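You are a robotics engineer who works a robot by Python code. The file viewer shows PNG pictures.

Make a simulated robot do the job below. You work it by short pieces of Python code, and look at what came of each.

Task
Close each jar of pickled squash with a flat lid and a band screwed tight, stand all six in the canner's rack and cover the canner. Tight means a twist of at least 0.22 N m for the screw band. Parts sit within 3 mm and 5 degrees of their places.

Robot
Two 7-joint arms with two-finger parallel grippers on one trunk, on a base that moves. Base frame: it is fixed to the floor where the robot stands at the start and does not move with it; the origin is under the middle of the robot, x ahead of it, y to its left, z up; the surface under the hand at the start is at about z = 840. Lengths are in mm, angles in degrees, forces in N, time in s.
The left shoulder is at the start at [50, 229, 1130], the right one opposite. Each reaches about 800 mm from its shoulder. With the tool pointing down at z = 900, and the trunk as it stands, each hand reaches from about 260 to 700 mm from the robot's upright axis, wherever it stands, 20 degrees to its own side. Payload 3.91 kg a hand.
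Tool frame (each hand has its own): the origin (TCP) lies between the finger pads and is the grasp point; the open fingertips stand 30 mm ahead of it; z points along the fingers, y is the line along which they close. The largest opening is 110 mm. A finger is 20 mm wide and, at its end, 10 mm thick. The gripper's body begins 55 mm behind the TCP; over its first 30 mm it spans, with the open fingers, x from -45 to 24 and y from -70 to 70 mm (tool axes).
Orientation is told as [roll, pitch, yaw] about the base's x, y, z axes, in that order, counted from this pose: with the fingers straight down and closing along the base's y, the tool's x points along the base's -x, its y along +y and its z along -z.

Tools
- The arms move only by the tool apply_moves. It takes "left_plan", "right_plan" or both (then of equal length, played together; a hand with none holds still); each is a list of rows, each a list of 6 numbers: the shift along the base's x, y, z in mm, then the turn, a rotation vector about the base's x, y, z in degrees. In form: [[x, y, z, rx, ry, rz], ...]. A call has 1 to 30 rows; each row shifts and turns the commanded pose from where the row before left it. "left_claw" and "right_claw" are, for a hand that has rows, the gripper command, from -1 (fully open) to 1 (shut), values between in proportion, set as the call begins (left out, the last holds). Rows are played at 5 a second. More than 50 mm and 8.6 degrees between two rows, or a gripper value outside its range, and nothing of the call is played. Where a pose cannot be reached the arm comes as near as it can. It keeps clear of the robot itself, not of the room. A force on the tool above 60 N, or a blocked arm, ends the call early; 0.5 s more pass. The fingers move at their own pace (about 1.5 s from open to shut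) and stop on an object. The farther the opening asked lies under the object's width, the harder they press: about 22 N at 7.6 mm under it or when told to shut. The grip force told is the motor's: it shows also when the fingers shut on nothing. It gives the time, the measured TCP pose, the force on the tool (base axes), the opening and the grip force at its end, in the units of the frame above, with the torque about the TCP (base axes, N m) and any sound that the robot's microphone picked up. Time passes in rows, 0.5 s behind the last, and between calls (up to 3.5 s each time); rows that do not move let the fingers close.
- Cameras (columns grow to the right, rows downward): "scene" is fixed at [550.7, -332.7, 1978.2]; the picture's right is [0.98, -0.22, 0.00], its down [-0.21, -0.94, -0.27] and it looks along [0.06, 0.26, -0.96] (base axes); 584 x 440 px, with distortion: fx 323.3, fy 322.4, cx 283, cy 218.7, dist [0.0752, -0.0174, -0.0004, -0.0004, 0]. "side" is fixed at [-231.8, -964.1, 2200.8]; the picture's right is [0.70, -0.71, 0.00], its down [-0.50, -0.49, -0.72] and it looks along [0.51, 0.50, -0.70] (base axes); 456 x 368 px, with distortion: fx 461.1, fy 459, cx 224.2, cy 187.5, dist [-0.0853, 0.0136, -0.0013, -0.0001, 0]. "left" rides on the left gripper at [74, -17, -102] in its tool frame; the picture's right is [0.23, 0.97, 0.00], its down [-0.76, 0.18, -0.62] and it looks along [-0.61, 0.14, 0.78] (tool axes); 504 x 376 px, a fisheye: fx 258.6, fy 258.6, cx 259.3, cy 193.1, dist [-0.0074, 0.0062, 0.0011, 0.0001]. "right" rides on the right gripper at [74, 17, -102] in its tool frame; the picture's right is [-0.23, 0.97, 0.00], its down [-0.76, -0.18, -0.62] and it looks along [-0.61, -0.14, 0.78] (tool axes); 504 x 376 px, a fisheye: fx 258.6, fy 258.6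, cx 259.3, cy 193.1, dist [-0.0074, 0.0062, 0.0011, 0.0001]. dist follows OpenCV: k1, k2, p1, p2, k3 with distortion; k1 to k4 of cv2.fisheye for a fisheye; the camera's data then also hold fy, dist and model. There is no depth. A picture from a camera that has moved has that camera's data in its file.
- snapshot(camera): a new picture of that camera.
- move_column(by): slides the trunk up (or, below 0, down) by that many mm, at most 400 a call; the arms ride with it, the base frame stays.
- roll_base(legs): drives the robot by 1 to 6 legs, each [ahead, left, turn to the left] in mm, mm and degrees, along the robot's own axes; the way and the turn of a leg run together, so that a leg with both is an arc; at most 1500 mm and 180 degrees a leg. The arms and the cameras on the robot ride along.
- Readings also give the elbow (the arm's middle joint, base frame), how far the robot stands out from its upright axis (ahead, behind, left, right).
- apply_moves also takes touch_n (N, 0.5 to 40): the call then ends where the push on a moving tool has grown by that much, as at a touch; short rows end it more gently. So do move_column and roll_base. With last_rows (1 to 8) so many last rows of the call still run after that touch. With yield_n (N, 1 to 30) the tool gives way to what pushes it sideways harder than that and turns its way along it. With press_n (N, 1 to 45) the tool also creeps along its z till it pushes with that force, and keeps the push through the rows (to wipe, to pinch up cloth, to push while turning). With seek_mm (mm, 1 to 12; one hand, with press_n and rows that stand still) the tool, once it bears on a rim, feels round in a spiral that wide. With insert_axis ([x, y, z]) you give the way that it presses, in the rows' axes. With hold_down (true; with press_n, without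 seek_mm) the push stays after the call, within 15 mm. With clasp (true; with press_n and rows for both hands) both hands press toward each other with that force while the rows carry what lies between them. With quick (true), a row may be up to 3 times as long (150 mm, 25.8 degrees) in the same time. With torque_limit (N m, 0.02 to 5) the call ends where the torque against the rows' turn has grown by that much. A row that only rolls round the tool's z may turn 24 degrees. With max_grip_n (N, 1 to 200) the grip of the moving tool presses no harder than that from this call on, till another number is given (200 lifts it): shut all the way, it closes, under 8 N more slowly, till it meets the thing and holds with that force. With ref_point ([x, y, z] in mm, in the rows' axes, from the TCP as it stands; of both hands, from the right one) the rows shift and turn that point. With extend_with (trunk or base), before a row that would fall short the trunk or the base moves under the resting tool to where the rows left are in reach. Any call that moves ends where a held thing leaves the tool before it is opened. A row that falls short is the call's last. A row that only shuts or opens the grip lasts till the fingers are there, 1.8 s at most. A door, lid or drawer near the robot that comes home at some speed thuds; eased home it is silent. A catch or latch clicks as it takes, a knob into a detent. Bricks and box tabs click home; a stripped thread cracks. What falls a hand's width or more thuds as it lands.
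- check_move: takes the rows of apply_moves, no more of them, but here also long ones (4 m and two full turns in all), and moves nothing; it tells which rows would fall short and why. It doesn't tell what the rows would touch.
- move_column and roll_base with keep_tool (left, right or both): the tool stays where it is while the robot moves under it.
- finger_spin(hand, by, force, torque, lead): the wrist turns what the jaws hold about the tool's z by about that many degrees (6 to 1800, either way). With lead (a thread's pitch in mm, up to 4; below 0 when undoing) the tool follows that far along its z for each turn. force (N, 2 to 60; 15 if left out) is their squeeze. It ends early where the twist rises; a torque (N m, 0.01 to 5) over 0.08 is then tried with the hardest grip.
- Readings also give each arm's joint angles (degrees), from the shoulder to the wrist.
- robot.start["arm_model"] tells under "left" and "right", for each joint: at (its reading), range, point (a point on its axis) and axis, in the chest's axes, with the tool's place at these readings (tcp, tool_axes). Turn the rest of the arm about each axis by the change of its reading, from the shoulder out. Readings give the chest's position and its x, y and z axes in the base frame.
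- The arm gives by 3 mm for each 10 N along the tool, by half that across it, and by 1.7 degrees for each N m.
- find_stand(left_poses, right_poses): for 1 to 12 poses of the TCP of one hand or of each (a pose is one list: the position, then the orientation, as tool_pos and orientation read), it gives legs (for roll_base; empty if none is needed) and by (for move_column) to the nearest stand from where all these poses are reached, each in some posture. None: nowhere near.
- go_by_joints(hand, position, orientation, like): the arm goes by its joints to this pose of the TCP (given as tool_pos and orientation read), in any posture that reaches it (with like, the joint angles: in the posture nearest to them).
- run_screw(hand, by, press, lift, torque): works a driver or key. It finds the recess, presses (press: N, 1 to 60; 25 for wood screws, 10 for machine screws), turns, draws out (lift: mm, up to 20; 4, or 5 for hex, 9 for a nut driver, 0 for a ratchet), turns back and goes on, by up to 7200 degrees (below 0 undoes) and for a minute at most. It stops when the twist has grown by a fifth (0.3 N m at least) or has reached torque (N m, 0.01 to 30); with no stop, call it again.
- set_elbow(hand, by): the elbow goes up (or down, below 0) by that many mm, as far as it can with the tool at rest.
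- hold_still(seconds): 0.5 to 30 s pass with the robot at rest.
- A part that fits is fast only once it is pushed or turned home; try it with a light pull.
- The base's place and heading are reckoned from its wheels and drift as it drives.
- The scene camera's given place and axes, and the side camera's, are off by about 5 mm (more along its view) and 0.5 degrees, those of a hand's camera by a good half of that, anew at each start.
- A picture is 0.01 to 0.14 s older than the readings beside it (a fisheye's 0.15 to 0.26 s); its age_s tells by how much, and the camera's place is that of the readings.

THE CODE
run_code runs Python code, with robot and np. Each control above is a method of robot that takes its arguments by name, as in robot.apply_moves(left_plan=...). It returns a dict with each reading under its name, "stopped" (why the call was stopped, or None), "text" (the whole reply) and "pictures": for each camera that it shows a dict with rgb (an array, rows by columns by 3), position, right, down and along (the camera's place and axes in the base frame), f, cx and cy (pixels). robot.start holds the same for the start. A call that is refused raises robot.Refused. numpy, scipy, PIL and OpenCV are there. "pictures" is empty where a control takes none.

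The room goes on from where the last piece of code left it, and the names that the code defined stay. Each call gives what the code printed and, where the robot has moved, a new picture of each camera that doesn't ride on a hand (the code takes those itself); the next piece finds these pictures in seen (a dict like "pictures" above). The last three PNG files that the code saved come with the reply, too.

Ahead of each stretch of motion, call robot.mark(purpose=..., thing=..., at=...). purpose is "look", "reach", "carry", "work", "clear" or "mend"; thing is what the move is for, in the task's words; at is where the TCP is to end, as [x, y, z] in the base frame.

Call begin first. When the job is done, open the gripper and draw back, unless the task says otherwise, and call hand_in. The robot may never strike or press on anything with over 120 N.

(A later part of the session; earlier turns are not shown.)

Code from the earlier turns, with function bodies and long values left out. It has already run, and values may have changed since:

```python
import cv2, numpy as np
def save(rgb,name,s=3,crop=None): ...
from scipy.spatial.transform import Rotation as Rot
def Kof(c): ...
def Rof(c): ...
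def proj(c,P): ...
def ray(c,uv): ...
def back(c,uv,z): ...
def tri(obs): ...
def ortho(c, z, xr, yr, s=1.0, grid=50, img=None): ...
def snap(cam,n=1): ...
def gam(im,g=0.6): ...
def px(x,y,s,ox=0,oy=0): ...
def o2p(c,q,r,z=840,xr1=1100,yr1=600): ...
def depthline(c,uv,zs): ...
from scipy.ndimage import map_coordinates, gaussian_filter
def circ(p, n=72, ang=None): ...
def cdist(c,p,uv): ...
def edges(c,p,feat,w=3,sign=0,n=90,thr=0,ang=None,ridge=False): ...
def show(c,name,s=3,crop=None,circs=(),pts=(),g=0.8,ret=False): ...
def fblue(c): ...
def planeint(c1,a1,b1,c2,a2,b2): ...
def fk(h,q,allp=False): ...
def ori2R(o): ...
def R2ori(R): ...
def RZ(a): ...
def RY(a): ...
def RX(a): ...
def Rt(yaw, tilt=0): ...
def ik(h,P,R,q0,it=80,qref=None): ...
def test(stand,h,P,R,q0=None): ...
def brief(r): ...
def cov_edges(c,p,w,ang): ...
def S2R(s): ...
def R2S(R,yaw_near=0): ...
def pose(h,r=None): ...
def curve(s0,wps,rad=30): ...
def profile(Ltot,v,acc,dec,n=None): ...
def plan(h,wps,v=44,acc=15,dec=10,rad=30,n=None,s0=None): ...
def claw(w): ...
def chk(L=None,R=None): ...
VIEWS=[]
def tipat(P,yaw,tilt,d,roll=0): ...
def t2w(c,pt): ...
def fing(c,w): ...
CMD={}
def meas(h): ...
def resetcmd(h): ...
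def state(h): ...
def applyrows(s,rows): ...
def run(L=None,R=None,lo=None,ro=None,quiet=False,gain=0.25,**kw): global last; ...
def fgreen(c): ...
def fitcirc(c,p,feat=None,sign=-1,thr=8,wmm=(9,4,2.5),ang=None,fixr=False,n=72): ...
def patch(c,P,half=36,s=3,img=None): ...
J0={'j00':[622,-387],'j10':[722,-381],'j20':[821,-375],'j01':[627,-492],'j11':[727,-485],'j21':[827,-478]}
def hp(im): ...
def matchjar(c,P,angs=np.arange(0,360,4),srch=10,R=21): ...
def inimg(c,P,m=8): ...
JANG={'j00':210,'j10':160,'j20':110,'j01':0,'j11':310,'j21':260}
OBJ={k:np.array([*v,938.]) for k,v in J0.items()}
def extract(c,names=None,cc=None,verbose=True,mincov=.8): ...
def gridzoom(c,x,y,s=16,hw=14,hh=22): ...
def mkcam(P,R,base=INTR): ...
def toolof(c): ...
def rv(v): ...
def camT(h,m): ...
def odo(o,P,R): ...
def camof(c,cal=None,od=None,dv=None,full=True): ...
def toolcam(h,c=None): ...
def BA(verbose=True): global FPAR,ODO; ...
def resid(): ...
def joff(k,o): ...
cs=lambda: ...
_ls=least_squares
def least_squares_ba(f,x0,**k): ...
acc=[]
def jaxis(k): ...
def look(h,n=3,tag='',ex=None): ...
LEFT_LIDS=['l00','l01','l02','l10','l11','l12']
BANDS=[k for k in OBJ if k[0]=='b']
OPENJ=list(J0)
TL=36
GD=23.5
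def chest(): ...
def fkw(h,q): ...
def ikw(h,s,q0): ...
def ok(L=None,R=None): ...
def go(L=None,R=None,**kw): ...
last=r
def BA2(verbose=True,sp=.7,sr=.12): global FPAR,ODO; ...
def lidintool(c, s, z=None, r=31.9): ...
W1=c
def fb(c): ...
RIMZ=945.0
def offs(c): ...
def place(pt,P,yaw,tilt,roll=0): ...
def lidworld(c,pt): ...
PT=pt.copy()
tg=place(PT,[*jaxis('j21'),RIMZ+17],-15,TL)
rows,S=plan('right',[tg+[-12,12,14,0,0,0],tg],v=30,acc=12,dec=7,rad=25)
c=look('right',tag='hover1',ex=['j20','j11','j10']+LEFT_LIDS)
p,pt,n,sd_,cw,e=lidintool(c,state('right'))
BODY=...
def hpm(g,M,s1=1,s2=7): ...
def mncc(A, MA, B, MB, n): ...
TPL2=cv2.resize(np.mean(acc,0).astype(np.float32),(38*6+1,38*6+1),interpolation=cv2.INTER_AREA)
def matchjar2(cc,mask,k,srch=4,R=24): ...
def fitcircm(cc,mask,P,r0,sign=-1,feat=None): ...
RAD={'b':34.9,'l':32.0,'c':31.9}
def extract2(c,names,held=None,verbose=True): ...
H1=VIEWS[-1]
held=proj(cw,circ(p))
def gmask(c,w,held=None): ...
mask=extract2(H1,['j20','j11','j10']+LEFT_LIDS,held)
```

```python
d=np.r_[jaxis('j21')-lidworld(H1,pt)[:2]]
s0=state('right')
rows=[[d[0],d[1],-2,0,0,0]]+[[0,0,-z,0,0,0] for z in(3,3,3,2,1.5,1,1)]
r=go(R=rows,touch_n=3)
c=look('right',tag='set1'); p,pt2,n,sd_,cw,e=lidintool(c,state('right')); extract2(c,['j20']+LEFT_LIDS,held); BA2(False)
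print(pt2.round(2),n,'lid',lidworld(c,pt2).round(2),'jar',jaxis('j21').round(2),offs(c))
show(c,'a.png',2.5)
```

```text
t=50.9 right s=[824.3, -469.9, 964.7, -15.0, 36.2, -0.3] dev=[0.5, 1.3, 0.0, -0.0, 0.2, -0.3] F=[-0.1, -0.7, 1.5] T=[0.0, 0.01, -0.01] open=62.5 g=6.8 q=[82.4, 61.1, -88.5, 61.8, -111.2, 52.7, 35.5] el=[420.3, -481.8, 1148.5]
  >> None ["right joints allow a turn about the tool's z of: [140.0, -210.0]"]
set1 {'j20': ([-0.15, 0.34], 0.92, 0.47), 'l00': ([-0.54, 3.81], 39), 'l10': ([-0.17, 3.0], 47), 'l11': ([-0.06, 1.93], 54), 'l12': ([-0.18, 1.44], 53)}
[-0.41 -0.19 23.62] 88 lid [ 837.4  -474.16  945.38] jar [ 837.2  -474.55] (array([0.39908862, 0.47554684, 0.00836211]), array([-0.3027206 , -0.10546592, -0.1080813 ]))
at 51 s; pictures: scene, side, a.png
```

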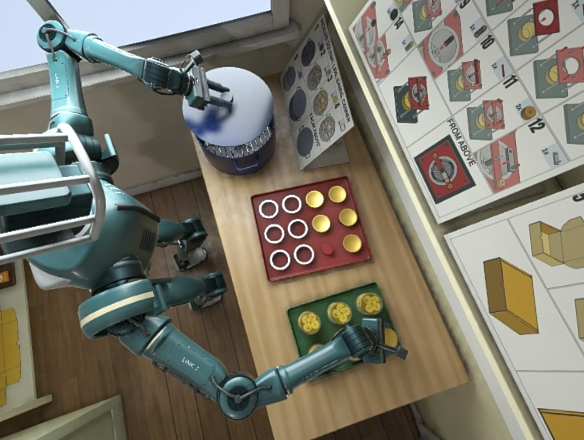

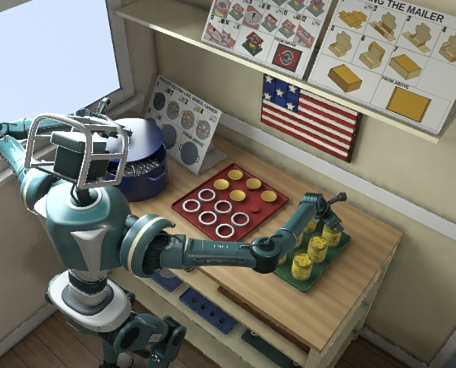

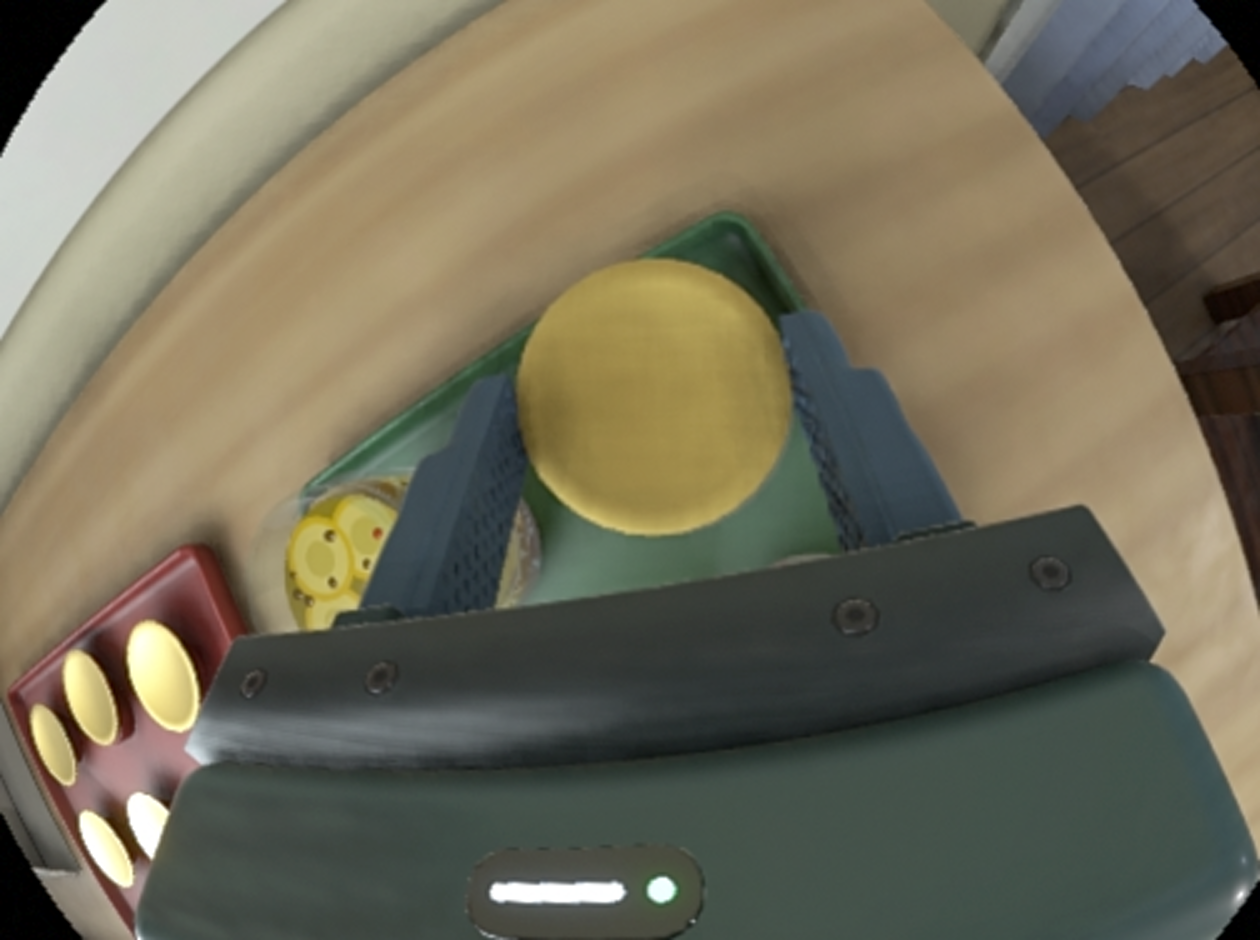

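```python
robot.mark(purpose='clear',thing="flat lid",at=(state('right')[:3]+[-20,10,50]).tolist())
go(R=[[0]*6],ro=76)
c=look('right',tag='rel1'); p,pt3,n,sd_,cw,e=lidintool(c,state('right')); extract2(c,['j20']+LEFT_LIDS,held); BA2(False)
print(pt3.round(2),n,'lid',lidworld(c,pt3).round(2),'jar',jaxis('j21').round(2),offs(c))
show(c,'a.png',2.5)
```

```text
t=51.4 right s=[824.2, -469.7, 964.2, -15.1, 36.1, -0.1] dev=[0.4, 1.5, -0.5, -0.1, 0.1, -0.1] F=[-0.3, 0.5, -0.2] T=[-0.03, 0.02, 0.01] open=76.4 g=0.0 q=[82.3, 61.1, -88.4, 61.7, -110.9, 52.6, 35.3] el=[421.3, -481.9, 1149.3]
  >> None ["right joints allow a turn about the tool's z of: [140.0, -210.0]"]
rel1 {'j20': ([-0.34, -0.49], 0.89, 0.27), 'l00': ([-0.4, -3.63], 43), 'l10': ([-0.93, -3.97], 55), 'l11': ([-0.62, -2.94], 50), 'l12': ([-0.61, -1.89], 54)}
[-0.29  0.18 23.23] 89 lid [ 837.35 -474.42  946.02] jar [ 837.17 -474.57] (array([0.58462057, 0.41882286, 0.29949698]), array([ 0.09482938, -0.07685586, -0.16572603]))
at 51 s; pictures: scene, side, a.png
```

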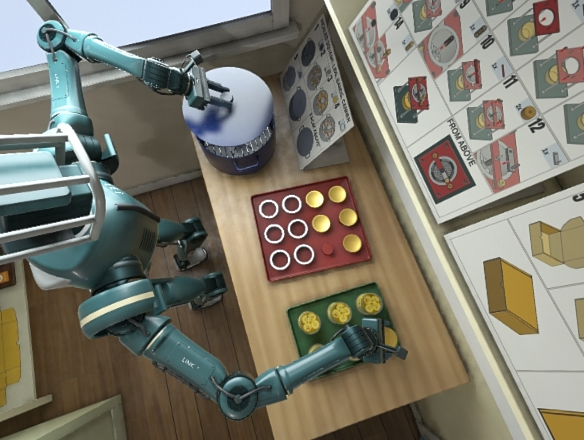

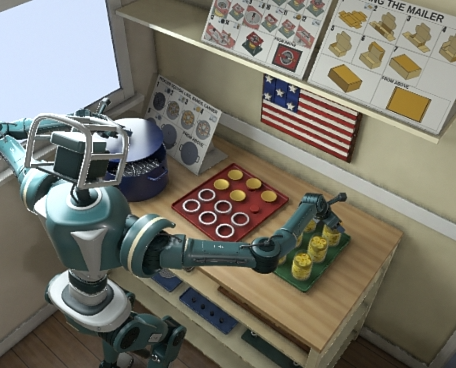

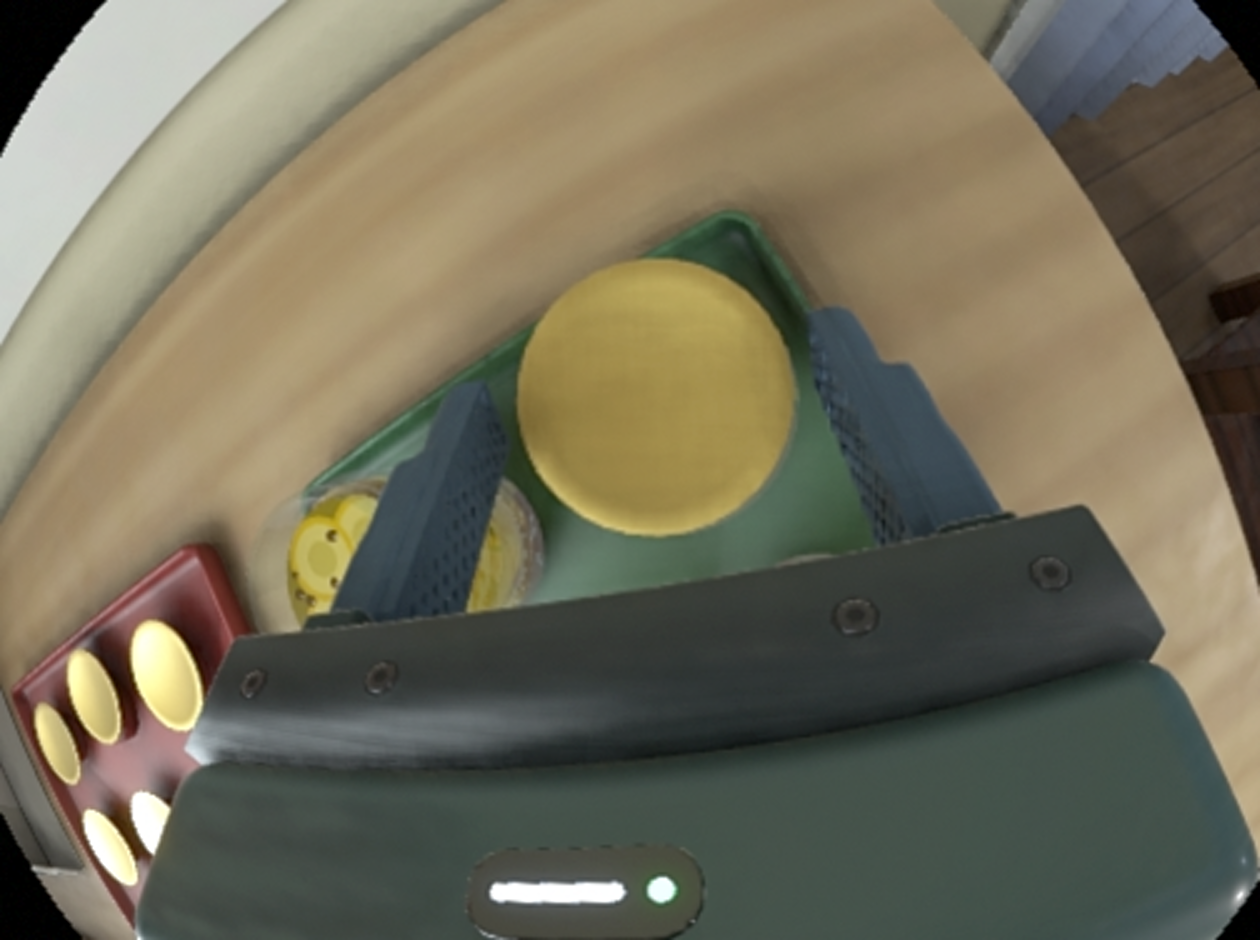

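```python
LIDZ=946.0; CAPS=[]
def capped(j,c,pt):
    k='c'+j[1:]; OBJ[k]=np.r_[lidworld(c,pt)[:2],LIDZ]; CAPS.append(k); OPENJ.remove(j)
capped('j21',c,pt3)
VIEWS[-2]['obs']={}
def feats(excl=()): return [k for k in OPENJ+LEFT_LIDS+BANDS+CAPS if k not in excl]
def fetch(l,yaw,tilt=36):
    global PT,held
    s=state('right'); g=tipat(OBJ[l]+[0,0,-.3],yaw,tilt,GD); g[:3]-=[.3,0,0]
    robot.mark(purpose='reach',thing="flat lid",at=g[:3].tolist())
    up=s+[-12,0,48,0,0,0]; pre=tipat(OBJ[l],yaw,tilt,GD+30)+[0,0,25,0,0,0]
    f=np.clip((-262-up[1])/(pre[1]-up[1]),.1,.8); mid=up+(pre-up)*f; mid[2]=1012
    rows,S=plan('right',[up,mid,pre,g],v=44,acc=13,dec=7,rad=[25,70,35])
    go(R=rows)
    c=look('right',tag=l+'at'); p,pt,n,sd_,cw,e=lidintool(c,state('right')); hd=proj(cw,circ(p)); extract2(c,feats([l]),hd,verbose=False)
    print('at',l,pt.round(1),n); assert n>60 and abs(pt[1])<3 and abs(pt[0])<4 and 20<pt[2]<26.5
    go(R=[[0]*6],ro=0,max_grip_n=8,quiet=True); print('open',last['right_opening'],last['right_grasp_force'])
    assert 60<last['right_opening']<65
    c=look('right',n=2,tag=l+'held'); p,PT,n,sd_,cw,e=lidintool(c,state('right')); held=proj(cw,circ(p)); print('held',PT.round(2),n); LEFT_LIDS.remove(l)
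def hover(j,yaw,tilt=36):
    global PT,H1
    s=state('right'); tg=place(PT,[*jaxis(j),LIDZ+16],yaw,tilt); tg[:3]-=[.3,.1,-.3]
    robot.mark(purpose='carry',thing="flat lid",at=(tg[:3]-[0,0,16]).tolist())
    up=s+[-4,0,55,0,0,0]; top=tg+[0,0,24,0,0,0]
    f=np.clip((-262-up[1])/(top[1]-up[1]),.2,.85); mid=up+(top-up)*f; mid[2]=1008
    rows,S=plan('right',[up,mid,top,tg],v=42,acc=11,dec=7,rad=[30,60,18])
    go(R=rows)
    H1=look('right',tag='hover'+j); p,PT,n,sd_,cw,e=lidintool(H1,state('right'))
    extract2(H1,feats([j]),held); BA2(False)
    lw=lidworld(H1,PT); print(PT.round(2),n,'lid',lw.round(2),'jar',jaxis(j).round(2),[x.round(2) for x in offs(H1)])
    show(camof(H1),'a.png',2.5,circs=[[*jaxis(k),RIMZ,30.9] for k in J0],pts=e)
def setlid(j):
    lw=lidworld(H1,PT); d=jaxis(j)-lw[:2]; assert np.abs(d).max()<3
    h=lw[2]-LIDZ+.3; zs=np.array([2,3.5,3.5,3,2,1.3,.8]); zs*=h/zs.sum()
    rows=[[d[0],d[1],-zs[0],0,0,0]]+[[0,0,-z,0,0,0] for z in zs[1:]]
    r=go(R=rows,touch_n=3.5); assert not r['stopped'] or state('right')[2]<H1['cmd'][2]-h+2.5
    robot.mark(purpose='clear',thing="flat lid",at=(state('right')[:3]+[-12,0,48]).tolist())
    go(R=[[0]*6],ro=76,quiet=True)
    c=look('right',tag='rel'+j); p,pt,n,sd_,cw,e=lidintool(c,state('right')); extract2(c,feats([j]),held,verbose=False); BA2(False)
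    print('released',pt.round(2),n,'lid',lidworld(c,pt).round(2),'jar',jaxis(j).round(2)); capped(j,c,pt)
    show(c,'b.png',2)
fetch('l12',7); hover('j11',-15)
```

```text
t=55.2 right s=[826.1, -167.2, 880.9, 6.8, 36.1, -0.1] dev=[0.3, -0.6, -0.8, -0.2, 0.1, -0.1] F=[-0.1, -0.5, 0.1] T=[-0.03, 0.0, -0.02] open=76.4 g=0.1 q=[77.2, 34.4, -93.4, 65.3, -123.2, 49.5, 50.3] el=[493.9, -364.0, 1111.3]
  >> None ["right joints allow a turn about the tool's z of: [150.0, -230.0]"]
at l12 [-0.6 -0.4 23.5] 86
  >> None ["right joints allow a turn about the tool's z of: [150.0, -230.0]"]
open 62.4 6.8
held [-0.98 -0.19 24.01] 84
t=60.2 right s=[724.6, -479.4, 983.5, -14.6, 35.9, -0.4] dev=[0.5, -0.1, 1.2, 0.4, -0.1, -0.4] F=[-0.3, 0.1, 0.3] T=[0.02, -0.02, 0.02] open=62.4 g=6.7 q=[84.4, 80.8, -90.0, 91.3, -116.2, 57.3, 45.7] el=[334.5, -547.4, 1166.3]
  >> None ["right joints allow a turn about the tool's z of: [120.0, -220.0]"]
hoverj11 {'j10': ([-1.11, -0.24], 0.87, 0.34), 'j20': ([-1.6, -0.47], 0.94, 1.0), 'l00': ([-0.36, -1.18], 55), 'l01': ([-0.42, -0.78], 57), 'l10': ([-0.77, -1.85], 38), 'l11': ([-0.88, -1.0], 56), 'b10': ([-0.07, -0.33], 56), 'c21': ([-1.84, 0.21], 44)}
[-1.07 -0.2  24.  ] 86 lid [ 738.2  -482.87  964.07] jar [ 737.05 -482.34] [array([ 1.27, -0.36,  1.82]), array([-0.17,  0.08,  0.19])]
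at 60 s; pictures: scene, side, a.png
```

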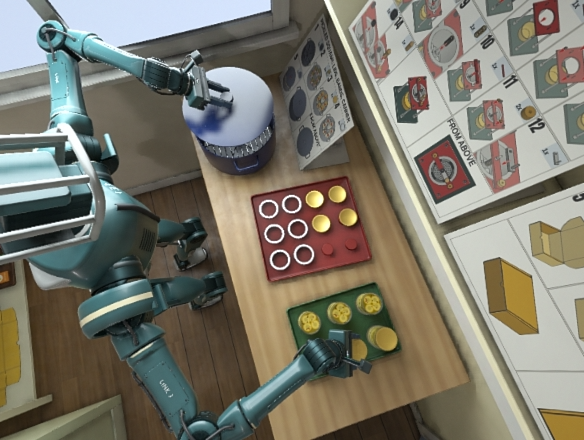

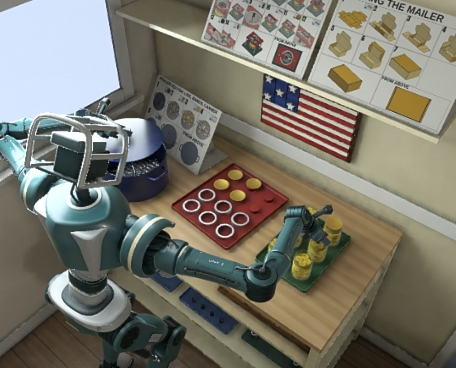

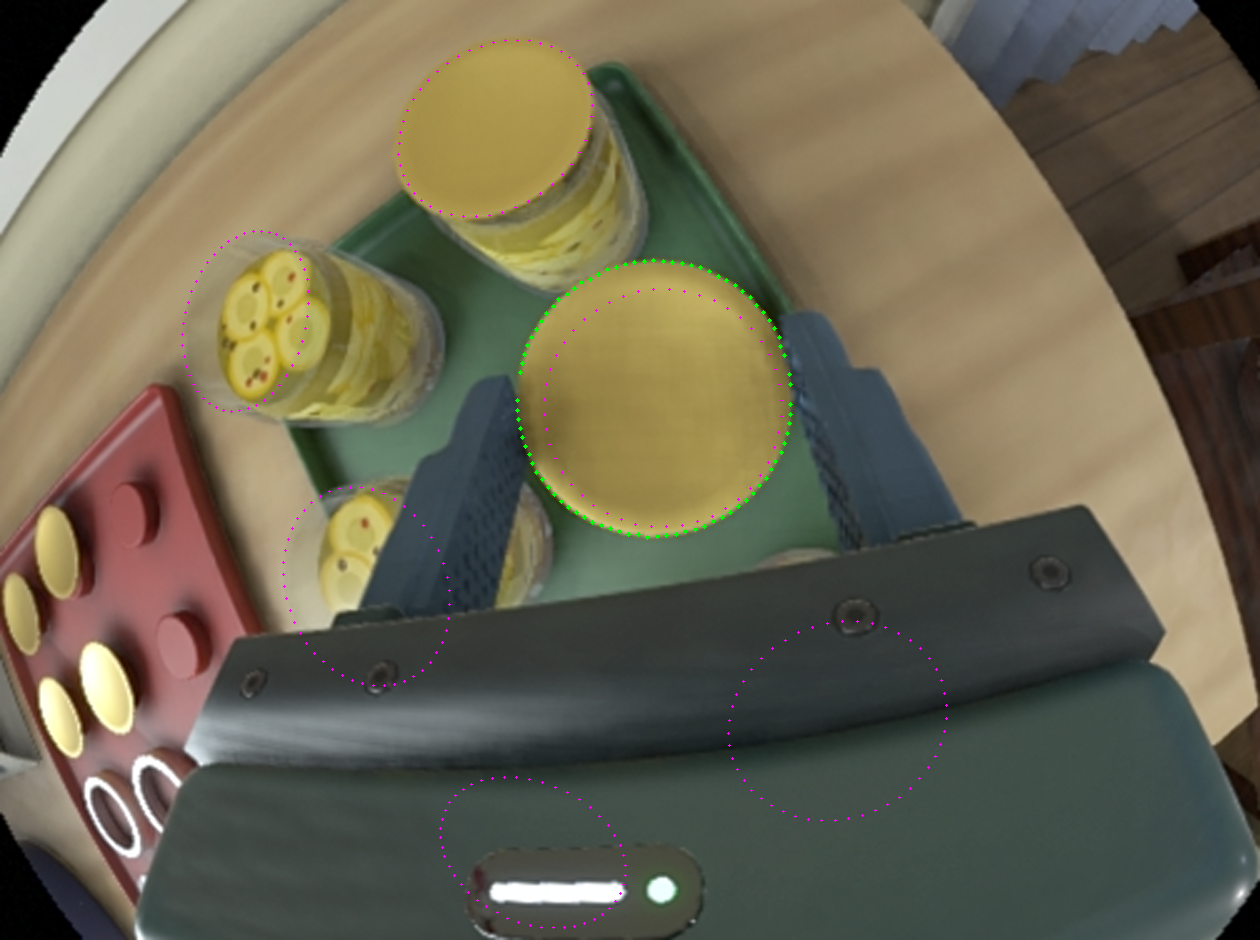

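```python
setlid('j11'); print(OBJ['c21'])
fetch('l01',18); hover('j01',-18)
```

```text
t=61.7 right s=[725.0, -479.7, 974.5, -14.7, 35.9, -0.3] dev=[2.0, -1.0, 10.6, 0.3, -0.1, -0.3] F=[0.1, -1.0, 0.3] T=[0.03, -0.02, 0.03] open=62.4 g=6.4 q=[83.2, 80.8, -90.2, 91.2, -116.7, 56.0, 46.3] el=[331.5, -544.1, 1163.8]
  >> stopped in row 5 (right hand): the force on the tool changed by as much as was asked; the commanded pose now lies on the row's line, as far along as the tool got ["right joints allow a turn about the tool's z of: [120.0, -220.0]", "stopped in row 5 (right hand): the force on the tool changed by as much as was asked; the commanded pose now lies on the row's line, as far along as the tool got"]
Traceback (most recent call last):
  File "code44", line 2, in <module>
    setlid('j11'); print(OBJ['c21'])
    ~~~~~~^^^^^^^
  File "code43", line 37, in setlid
    r=go(R=rows,touch_n=3.5); assert not r['stopped'] or state('right')[2]<H1['cmd'][2]-h+2.5
                                     ^^^^^^^^^^^^^^^^^^^^^^^^^^^^^^^^^^^^^^^^^^^^^^^^^^^^^^^^
AssertionError
at 62 s; pictures: scene, side
```

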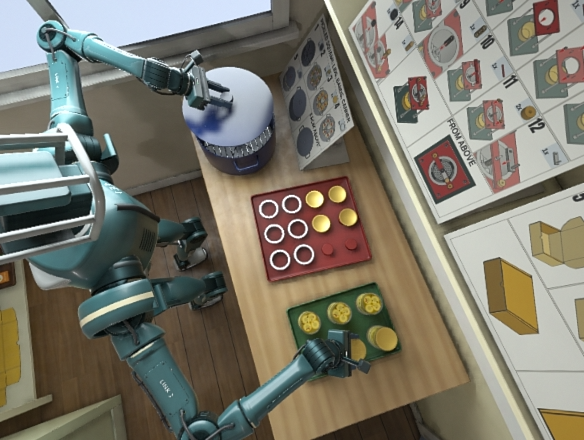

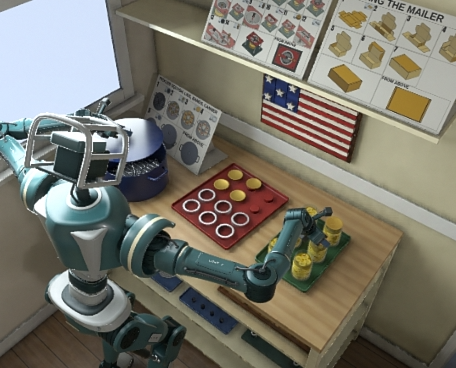

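```python
c=look('right',tag='stopj11'); p,pt,n,sd_,cw,e=lidintool(c,state('right')); extract2(c,feats(['j11']),held); BA2()
lw=lidworld(c,pt); print(pt.round(2),n,'lid',lw.round(2),'jar',jaxis('j11').round(2),[x.round(2) for x in offs(c)], 'hover',lidworld(H1,PT).round(2))
R=S2R(state('right')); print('in tool axes',(np.r_[jaxis('j11')-lw[:2],0]@R).round(2))
show(camof(c),'a.png',2.5,circs=[[*jaxis(k),RIMZ,30.9] for k in J0],pts=e)
for v in VIEWS:
    if 'j11' in v.get('obs',{}): print(v['tag'],(back(camof(v),v['obs']['j11'],OBJ['j11'][2])[0]-OBJ['j11']).round(2))
```

```text
stopj11 {'j10': ([0.41, 0.64], 0.88, 0.46), 'j20': ([0.25, 0.24], 0.95, 1.0), 'l00': ([0.47, 0.28], 52), 'l01': ([0.55, 0.39], 54), 'l11': ([0.29, -0.14], 51), 'b10': ([0.6, 1.2], 49), 'b11': ([-0.42, 0.62], 37), 'c21': ([0.77, -0.03], 39)}
chi 0.48 fp [ 0.85 -0.28] {'left': [-0.23, -0.94, -0.61, -0.03, 0.05, 0.1], 'right': [-1.44, 0.32, 0.23, -0.13, 0.15, -0.1]}
{'b00': [581.4, 20.6, 860.7], 'b01': [581.9, -73.2, 860.7], 'b02': [582.3, -167.1, 860.7], 'b10': [666.3, 21.0, 860.7], 'b11': [666.6, -73.0, 860.7], 'b12': [667.3, -166.7, 860.7], 'c21': [836.4, -474.3, 946.9], 'j00': [631.2, -384.5, 928.9], 'j01': [635.7, -489.8, 928.9], 'j10': [730.8, -378.5, 928.9], 'j11': [736.1, -480.7, 928.9], 'j20': [829.1, -371.6, 928.9], 'j21': [837.5, -472.7, 928.9], 'l00': [751.0, 21.3, 863.1], 'l01': [752.0, -72.3, 863.1], 'l02': [752.1, -166.5, 863.1], 'l10': [835.9, 21.5, 863.1], 'l11': [850.9, -70.6, 863.1], 'l12': [839.5, -164.9, 863.1]}
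last dv [-0.24 -0.22 -0.32  0.02 -0.08  0.03]
[-1.07 -0.19 24.01] 88 lid [ 737.31 -483.73  954.42] jar [ 737.1  -482.28] [array([-0.51, -0.75, -0.02]), array([ 0.03, -0.07,  0.01])] hover [ 738.22 -482.91  964.24]
in tool axes [-0.46 -1.35 -0.34]
early [-0.07 -0.16  0.  ]
start [ 0.12 -0.4   0.  ]
beforeturn [-0.1  -0.03  0.  ]
afterturn [-0.07  0.14  0.  ]
fixed [ 0.06 -0.03  0.  ]
fixed [ 0.06 -0.03  0.  ]
fixed [-0.21  0.24  0.  ]
fixed [-0.22  0.22  0.  ]
way1 [ 0.07 -0.01  0.  ]
at 62 s; pictures: a.png
```

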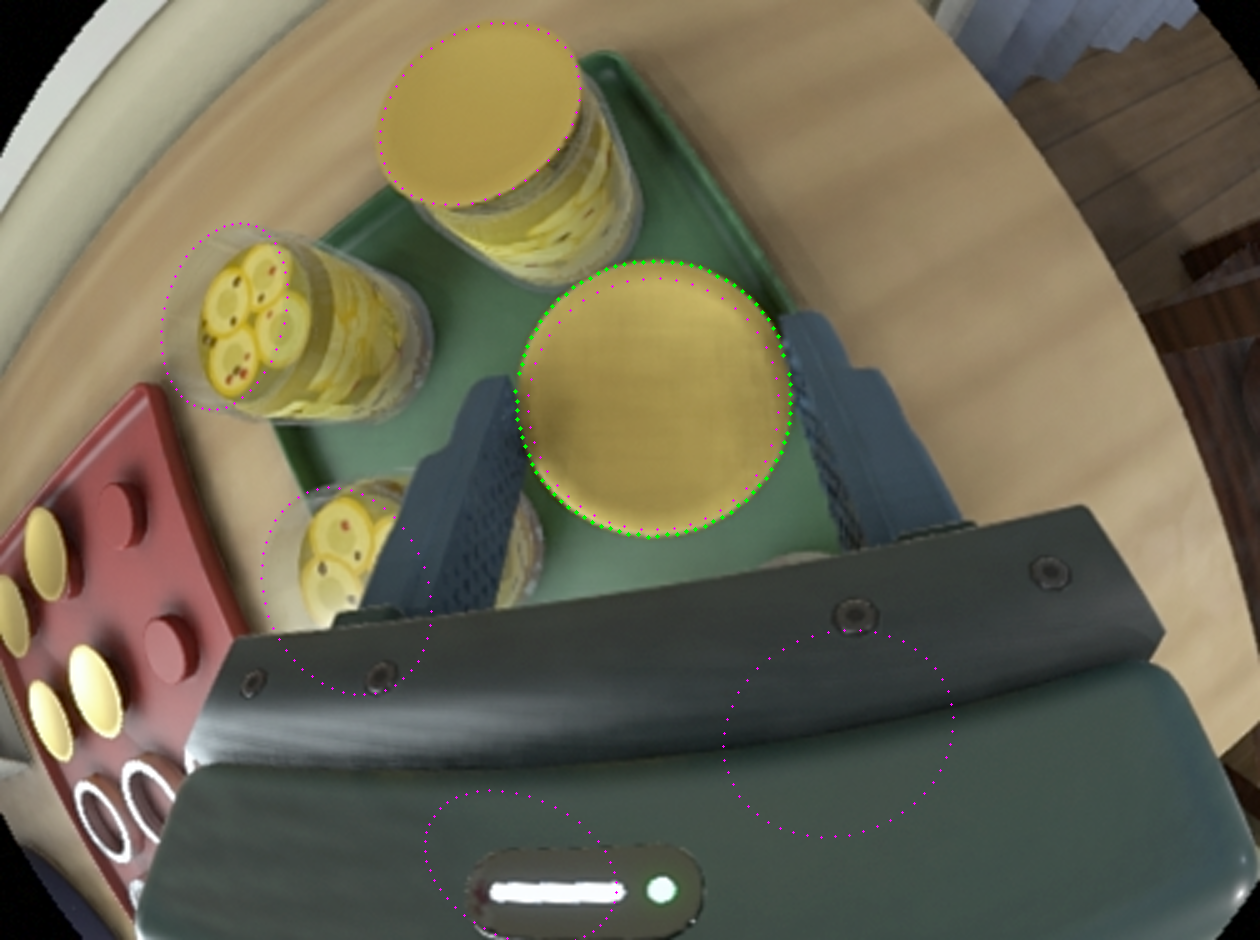

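```python
CMD['right'][:2]=[723.0,-478.7]; CMD['right'][3:]=[-15,36,0]
H1=c; PT=pt
def setlid(j,tn=3.5):
    global H1,PT
    for attempt in range(2):
        lw=lidworld(H1,PT); d=jaxis(j)-lw[:2]; assert np.abs(d).max()<3.5
        h=lw[2]-LIDZ+.1; zs=np.array([1.5,3,3,2.5,1.5,.8]); zs*=h/zs.sum(); s0=state('right')
        rows=[[d[0],d[1],0,0,0,0]]+[[0,0,-z,0,0,0] for z in zs]
        r=go(R=rows,touch_n=tn)
        if r['stopped']: CMD['right'][:2]=s0[:2]+d; CMD['right'][3:]=s0[3:]
        H1=look('right',tag='set'+j); p,PT,n,sd_,cw,e=lidintool(H1,state('right')); extract2(H1,feats([j]),held,verbose=False); BA2(False)
        lw=lidworld(H1,PT); print('set',PT.round(2),'lid',lw.round(2),'jar',jaxis(j).round(2),offs(H1)[0].round(2))
        if lw[2]<LIDZ+2.5: break
    else: raise RuntimeError('not down')
    assert np.linalg.norm(lw[:2]-jaxis(j))<1.6
    robot.mark(purpose='clear',thing="flat lid",at=(state('right')[:3]+[-12,0,48]).tolist())
    go(R=[[0]*6],ro=76,quiet=True); H1['obs']={}
    c=look('right',tag='rel'+j); p,pt,n,sd_,cw,e=lidintool(c,state('right')); extract2(c,feats([j]),held,verbose=False); BA2(False)
    print('released',pt.round(2),n,'lid',lidworld(c,pt).round(2),'jar',jaxis(j).round(2)); capped(j,c,pt)
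    show(c,'b.png',2)
setlid('j11')
```

```text
t=63.1 right s=[725.2, -478.3, 974.0, -14.8, 36.1, -0.1] dev=[2.4, -1.1, 8.0, 0.2, 0.1, -0.1] F=[0.4, 0.5, -0.2] T=[0.01, 0.0, -0.05] open=62.4 g=6.1 q=[83.0, 80.9, -90.1, 91.8, -117.0, 56.1, 46.9] el=[335.6, -546.0, 1162.5]
  >> stopped in row 4 (right hand): the force on the tool changed by as much as was asked; the commanded pose now lies on the row's line, as far along as the tool got ["right joints allow a turn about the tool's z of: [120.0, -220.0]", "stopped in row 4 (right hand): the force on the tool changed by as much as was asked; the commanded pose now lies on the row's line, as far along as the tool got"]
set [-1.   -0.17 23.91] lid [ 736.53 -481.5   953.8 ] jar [ 737.15 -482.24] [ 0.91 -0.96 -0.27]
t=64.7 right s=[724.3, -478.8, 964.9, -14.9, 35.9, -0.3] dev=[0.9, -0.8, -1.2, 0.1, -0.1, -0.3] F=[0.1, 0.6, -0.2] T=[0.03, 0.0, 0.03] open=62.4 g=6.7 q=[82.0, 80.6, -90.4, 91.3, -117.6, 54.9, 47.5] el=[337.2, -545.3, 1165.2]
  >> None ["right joints allow a turn about the tool's z of: [120.0, -220.0]"]
set [-1.01 -0.19 23.93] lid [ 737.55 -482.09  946.27] jar [ 737.05 -482.22] [ 1.3  -0.85  0.13]
  >> None ["right joints allow a turn about the tool's z of: [120.0, -220.0]"]
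released [-1.1  -0.94 23.77] 90 lid [ 736.64 -482.    945.85] jar [ 737.11 -482.21]
at 65 s; pictures: scene, side, b.png
```

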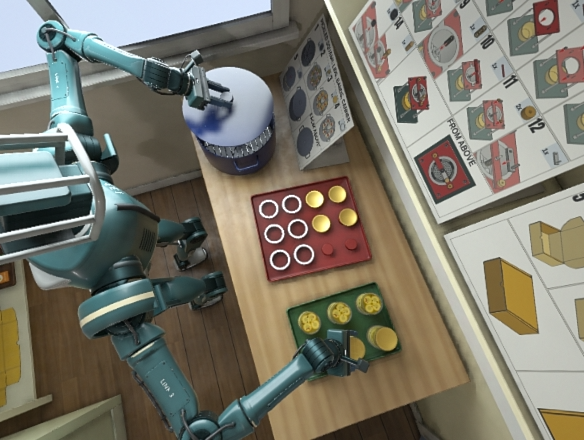

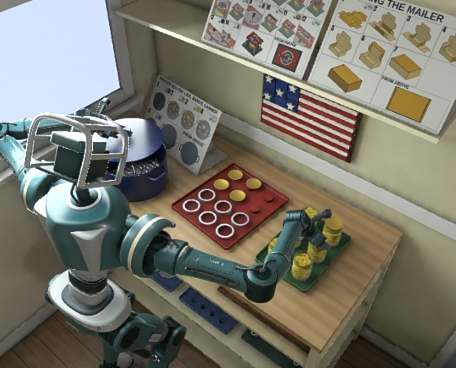

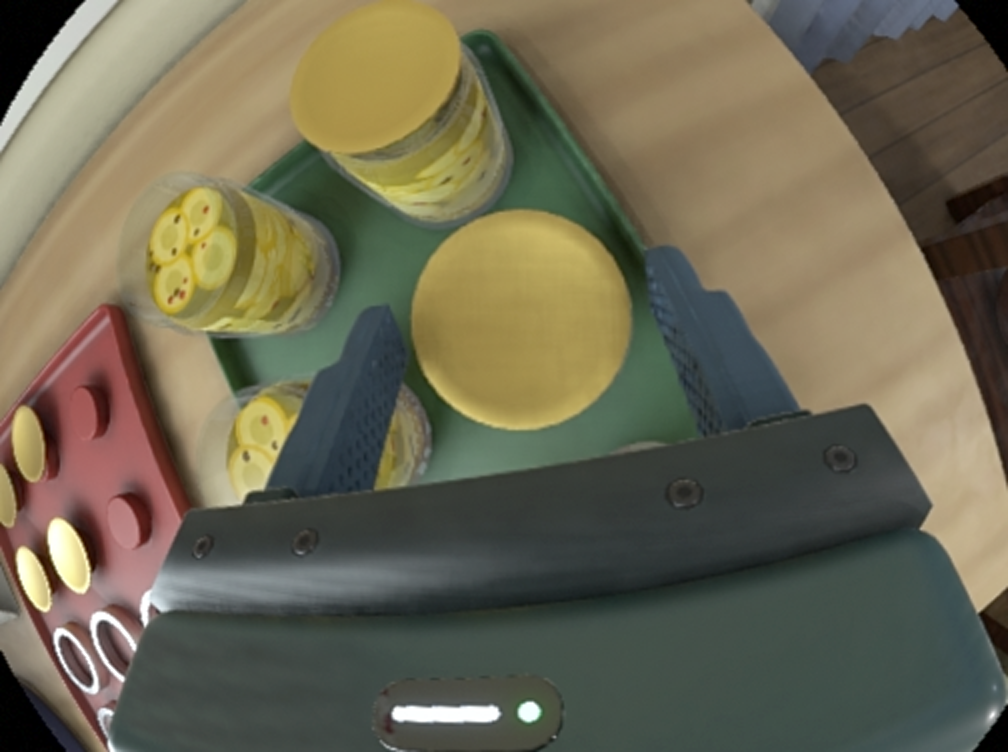

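```python
GP=np.array([-5.3,0,26.0])
def lidintool(c,s,z=None,r=31.9):
    cc=toolcam(c['hand'],c); R=S2R(np.r_[0,0,0,0,s[4],s[5]]); cw=mkcam(R@cc['position'],Rof(cc)@R.T); cw['rgb']=c['rgb']
    p=np.r_[R@GP,r]
    for w in (8,4,2.5):
        e=edges(cw,p,fgreen(cw),w,-1,n=90,thr=8)
        q=_ls(lambda x:cdist(cw,[*x,r],e),p[:3],loss='cauchy',f_scale=.3); p[:3]=q.x
    inl=np.abs(q.fun)<.6
    return p,R.T@p[:3],inl.sum(),q.fun[inl].std(),cw,e[inl]
def fetch(l,yaw,tilt=36):
    global PT,held
    s=state('right'); g=place(GP,OBJ[l]+[0,0,-.3],yaw,tilt); g[:3]-=[.5,0,0]
    robot.mark(purpose='reach',thing="flat lid",at=g[:3].tolist())
    up=s+[-12,0,45,0,0,0]; pre=g+[-15,0,48,0,0,0]
    f=np.clip((-262-up[1])/(pre[1]-up[1]),.1,.8); mid=up+(pre-up)*f; mid[2]=1012
    rows,S=plan('right',[up,mid,pre,g],v=44,acc=13,dec=7,rad=[25,70,35])
    go(R=rows)
    c=look('right',tag=l+'at'); p,pt,n,sd_,cw,e=lidintool(c,state('right')); hd=proj(cw,circ(p)); extract2(c,feats([l]),hd,verbose=False)
    print('at',l,pt.round(1),n); assert n>60 and np.abs(pt-GP).max()<3.5
    d=S2R(state('right'))@(pt-GP); row=[*d,0,0,0] if (pt[0]<-6.6 or pt[2]>27 or abs(pt[1])>1.5) else [0]*6
    go(R=[row]+([[0]*6]*5 if any(row) else []),ro=0,max_grip_n=8,quiet=True); print('open',last['right_opening'],last['right_grasp_force'])
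    assert 60<last['right_opening']<65
    c=look('right',n=2,tag=l+'held'); p,PT,n,sd_,cw,e=lidintool(c,state('right')); held=proj(cw,circ(p)); print('held',PT.round(2),n); LEFT_LIDS.remove(l)
def hover(j,yaw,tilt=36):
    global PT,H1
    s=state('right'); tg=place(PT,[*jaxis(j),LIDZ+9],yaw,tilt); tg[:3]-=[.8,-.4,.5]
    robot.mark(purpose='carry',thing="flat lid",at=(tg[:3]-[0,0,9]).tolist())
    up=s+[-4,0,55,0,0,0]; top=tg+[0,0,28,0,0,0]
    f=np.clip((-262-up[1])/(top[1]-up[1]),.2,.85); mid=up+(top-up)*f; mid[2]=1008
    rows,S=plan('right',[up,mid,top,tg],v=42,acc=11,dec=6,rad=[30,60,18])
    go(R=rows)
    H1=look('right',tag='hover'+j); p,PT,n,sd_,cw,e=lidintool(H1,state('right'))
    extract2(H1,feats([j]),held); BA2(False)
    lw=lidworld(H1,PT); print(PT.round(2),n,'lid',lw.round(2),'jar',jaxis(j).round(2),[x.round(2) for x in offs(H1)])
    show(camof(H1),'a.png',2.5,circs=[[*jaxis(k),RIMZ,30.9] for k in J0],pts=e)
def setlid(j,tn=3.5):
    global H1,PT
    lw=lidworld(H1,PT); d=jaxis(j)-lw[:2]; assert np.abs(d).max()<3.5
    h=lw[2]-LIDZ-.2; zs=np.array([1.5,2.5,2,1.5,1]); zs*=h/zs.sum(); s0=state('right')
    rows=[[d[0],d[1],-zs[0],0,0,0]]+[[0,0,-z,0,0,0] for z in zs[1:]]
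    r=go(R=rows,touch_n=tn)
    if r['stopped']: CMD['right'][:2]=s0[:2]+d; CMD['right'][3:]=s0[3:]
    H1=look('right',tag='set'+j); p,PT,n,sd_,cw,e=lidintool(H1,state('right')); extract2(H1,feats([j]),held,verbose=False); BA2(False)
    lw=lidworld(H1,PT); print('set',PT.round(2),'lid',lw.round(2),'jar',jaxis(j).round(2),offs(H1)[0].round(2))
    assert lw[2]<LIDZ+5 and np.linalg.norm(lw[:2]-jaxis(j))<1.5
    release(j)
def release(j):
    robot.mark(purpose='clear',thing="flat lid",at=(state('right')[:3]+[-12,0,45]).tolist())
    go(R=[[0]*6],ro=76,quiet=True); H1['obs']={}
    c=look('right',tag='rel'+j); p,pt,n,sd_,cw,e=lidintool(c,state('right')); extract2(c,feats([j]),held,verbose=False); BA2(False)
    print('released',pt.round(2),n,'lid',lidworld(c,pt).round(2),'jar',jaxis(j).round(2)); capped(j,c,pt)
    show(c,'b.png',2)
fetch('l01',18); hover('j01',-15)
```

```text
t=68.9 right s=[740.5, -77.2, 887.0, 17.5, 35.9, 0.2] dev=[-0.5, -1.5, -0.0, -0.5, -0.1, 0.2] F=[0.1, 0.5, 0.2] T=[0.01, 0.01, -0.01] open=76.6 g=0.1 q=[75.0, 34.7, -92.1, 85.6, -132.4, 56.0, 58.7] el=[487.7, -368.4, 1103.3]
  >> None ["right joints allow a turn about the tool's z of: [150.0, -260.0]"]
at l01 [-5.6 -1.9 30. ] 90
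Traceback (most recent call last):
  File "code47", line 54, in <module>
    fetch('l01',18); hover('j01',-15)
    ~~~~~^^^^^^^^^^
  File "code47", line 20, in fetch
    print('at',l,pt.round(1),n); assert n>60 and np.abs(pt-GP).max()<3.5
                                        ^^^^^^^^^^^^^^^^^^^^^^^^^^^^^^^^
AssertionError
at 69 s; pictures: scene, side
```

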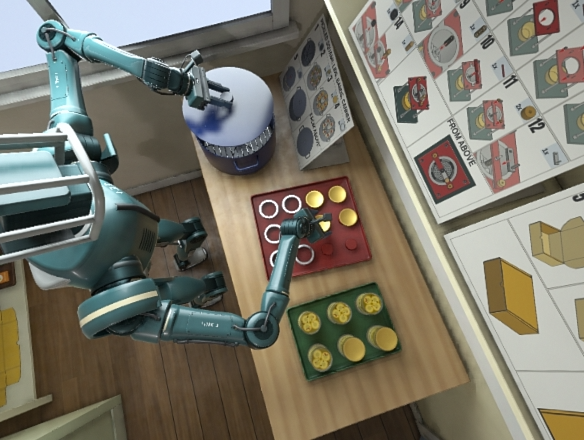

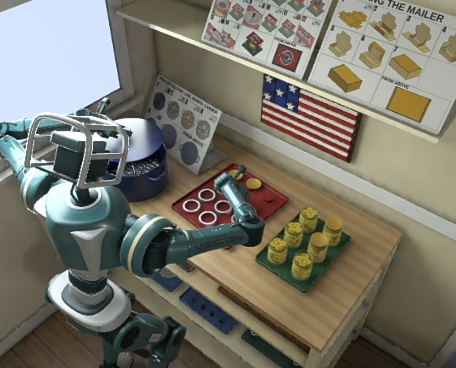

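```python
c0=VIEWS[-1]; c0['obs']={}
c=look('right',tag='l01at2'); p,pt,n,sd_,cw,e=lidintool(c,state('right')); print(pt.round(2),n,sd_)
print(np.abs(c['rgb'].astype(float)-c0['rgb']).mean())
extract2(c,feats()); BA2()
P,R=camof(c)['tool']; print((OBJ['l01']-P)@R, offs(c),state('right'))
show(camof(c),'a.png',2.5,circs=[[*OBJ[k],31.9] for k in LEFT_LIDS],pts=e)
```

```text
[-5.64 -1.87 30.02] 90 0.1283477431232768
1.1810111308116626
l01at2 {'l00': ([0.69, -1.01], 72), 'l01': ([0.78, 0.81], 72), 'l10': ([-0.94, -0.81], 72), 'l11': ([-1.21, 0.98], 46)}
chi 0.5 fp [ 0.82 -0.27] {'left': [-0.29, -0.89, -0.54, -0.04, 0.05, 0.09], 'right': [-1.54, 0.19, 0.22, -0.09, 0.12, -0.08]}
{'b00': [581.5, 21.0, 860.2], 'b01': [582.0, -72.9, 860.2], 'b02': [582.4, -166.9, 860.2], 'b10': [666.5, 21.4, 860.2], 'b11': [666.7, -72.7, 860.2], 'b12': [667.4, -166.5, 860.2], 'c21': [836.4, -474.3, 947.0], 'j00': [631.2, -384.4, 928.6], 'j01': [635.8, -489.7, 928.6], 'j10': [730.9, -378.4, 928.6], 'j11': [736.2, -480.7, 928.6], 'j20': [829.3, -371.5, 928.6], 'j21': [837.6, -472.6, 928.6], 'l00': [751.3, 21.6, 862.5], 'l01': [752.2, -71.9, 862.5], 'l02': [752.3, -166.2, 862.5], 'l10': [836.2, 22.0, 862.5], 'l11': [851.3, -70.1, 862.5], 'l12': [839.8, -164.6, 862.5]}
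last dv [-0.69 -0.83  2.1   0.04 -0.06 -0.06]
[-5.32847139 -1.8641868  29.4073698 ] (array([-0.59998275, -1.98114474,  2.40175188]), array([ 0.15754879,  0.01231658, -0.2680196 ])) [ 7.41047307e+02 -7.56729466e+01  8.87015660e+02  1.80010000e+01
  3.60000000e+01 -3.18055468e-15]
at 69 s; pictures: a.png
```

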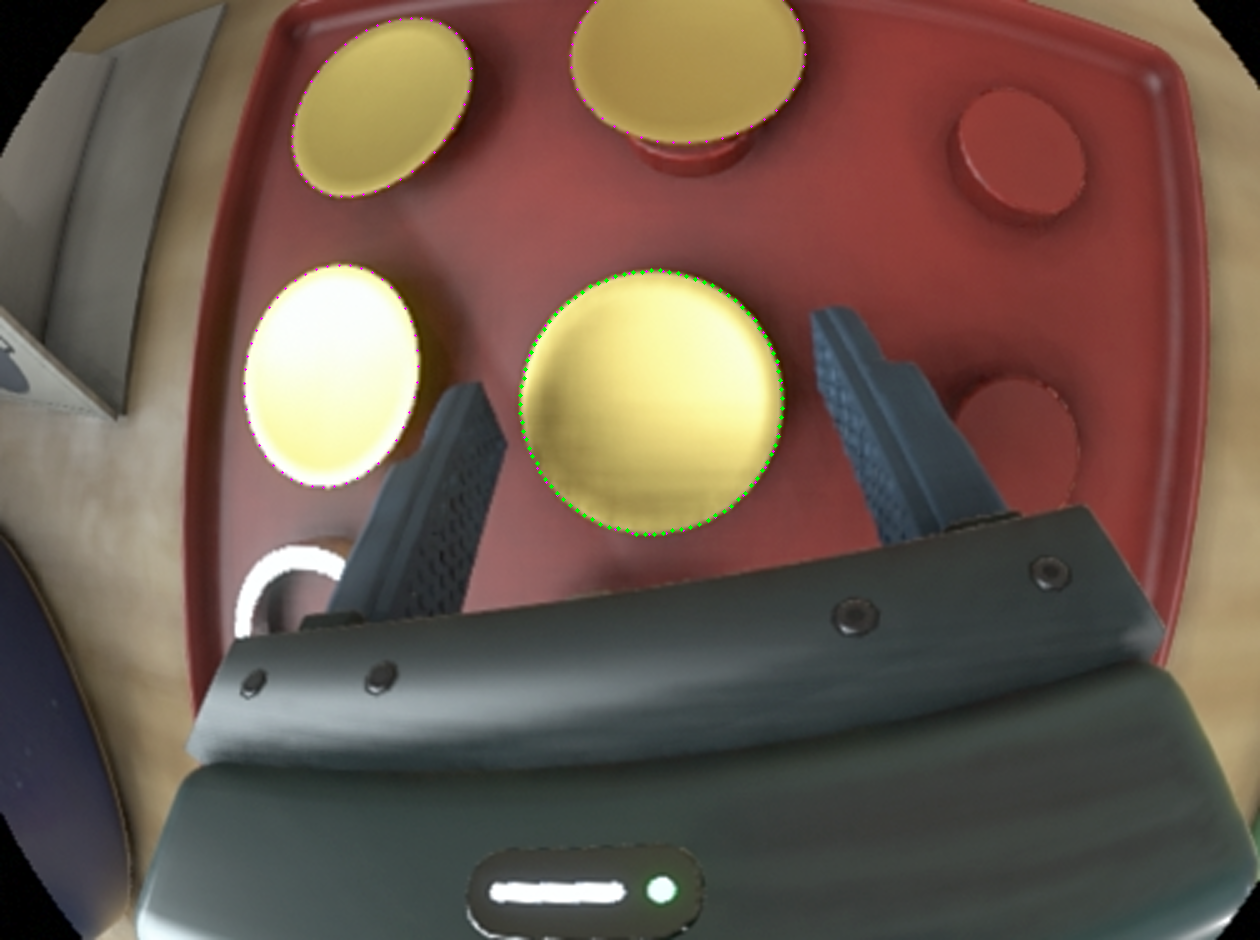

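```python
VIEWS[-1]['obs']={}
last=robot.hold_still(seconds=0.5); print(last['time'],meas('right').round(1))
c=look('right',tag='l01at3'); p,pt,n,sd_,cw,e=lidintool(c,state('right')); print(pt.round(2),n,sd_,c['age_s'])
extract2(c,feats()); BA2(False); print(offs(c))
```

```text
69.4 [ 7.405e+02 -7.740e+01  8.872e+02  1.750e+01  3.590e+01  2.000e-01]
[-4.72 -2.21 27.42] 90 0.09543628509092109 0.22
l01at3 {'l00': ([-0.21, 1.16], 72), 'l01': ([-0.11, 0.79], 72), 'l10': ([0.03, 1.18], 72), 'l11': ([0.12, 0.96], 46)}
(array([ 0.0109155 , -2.09758383,  0.50245945]), array([ 0.09597448,  0.06035624, -0.2784275 ]))
at 69 s; pictures: scene, side
```

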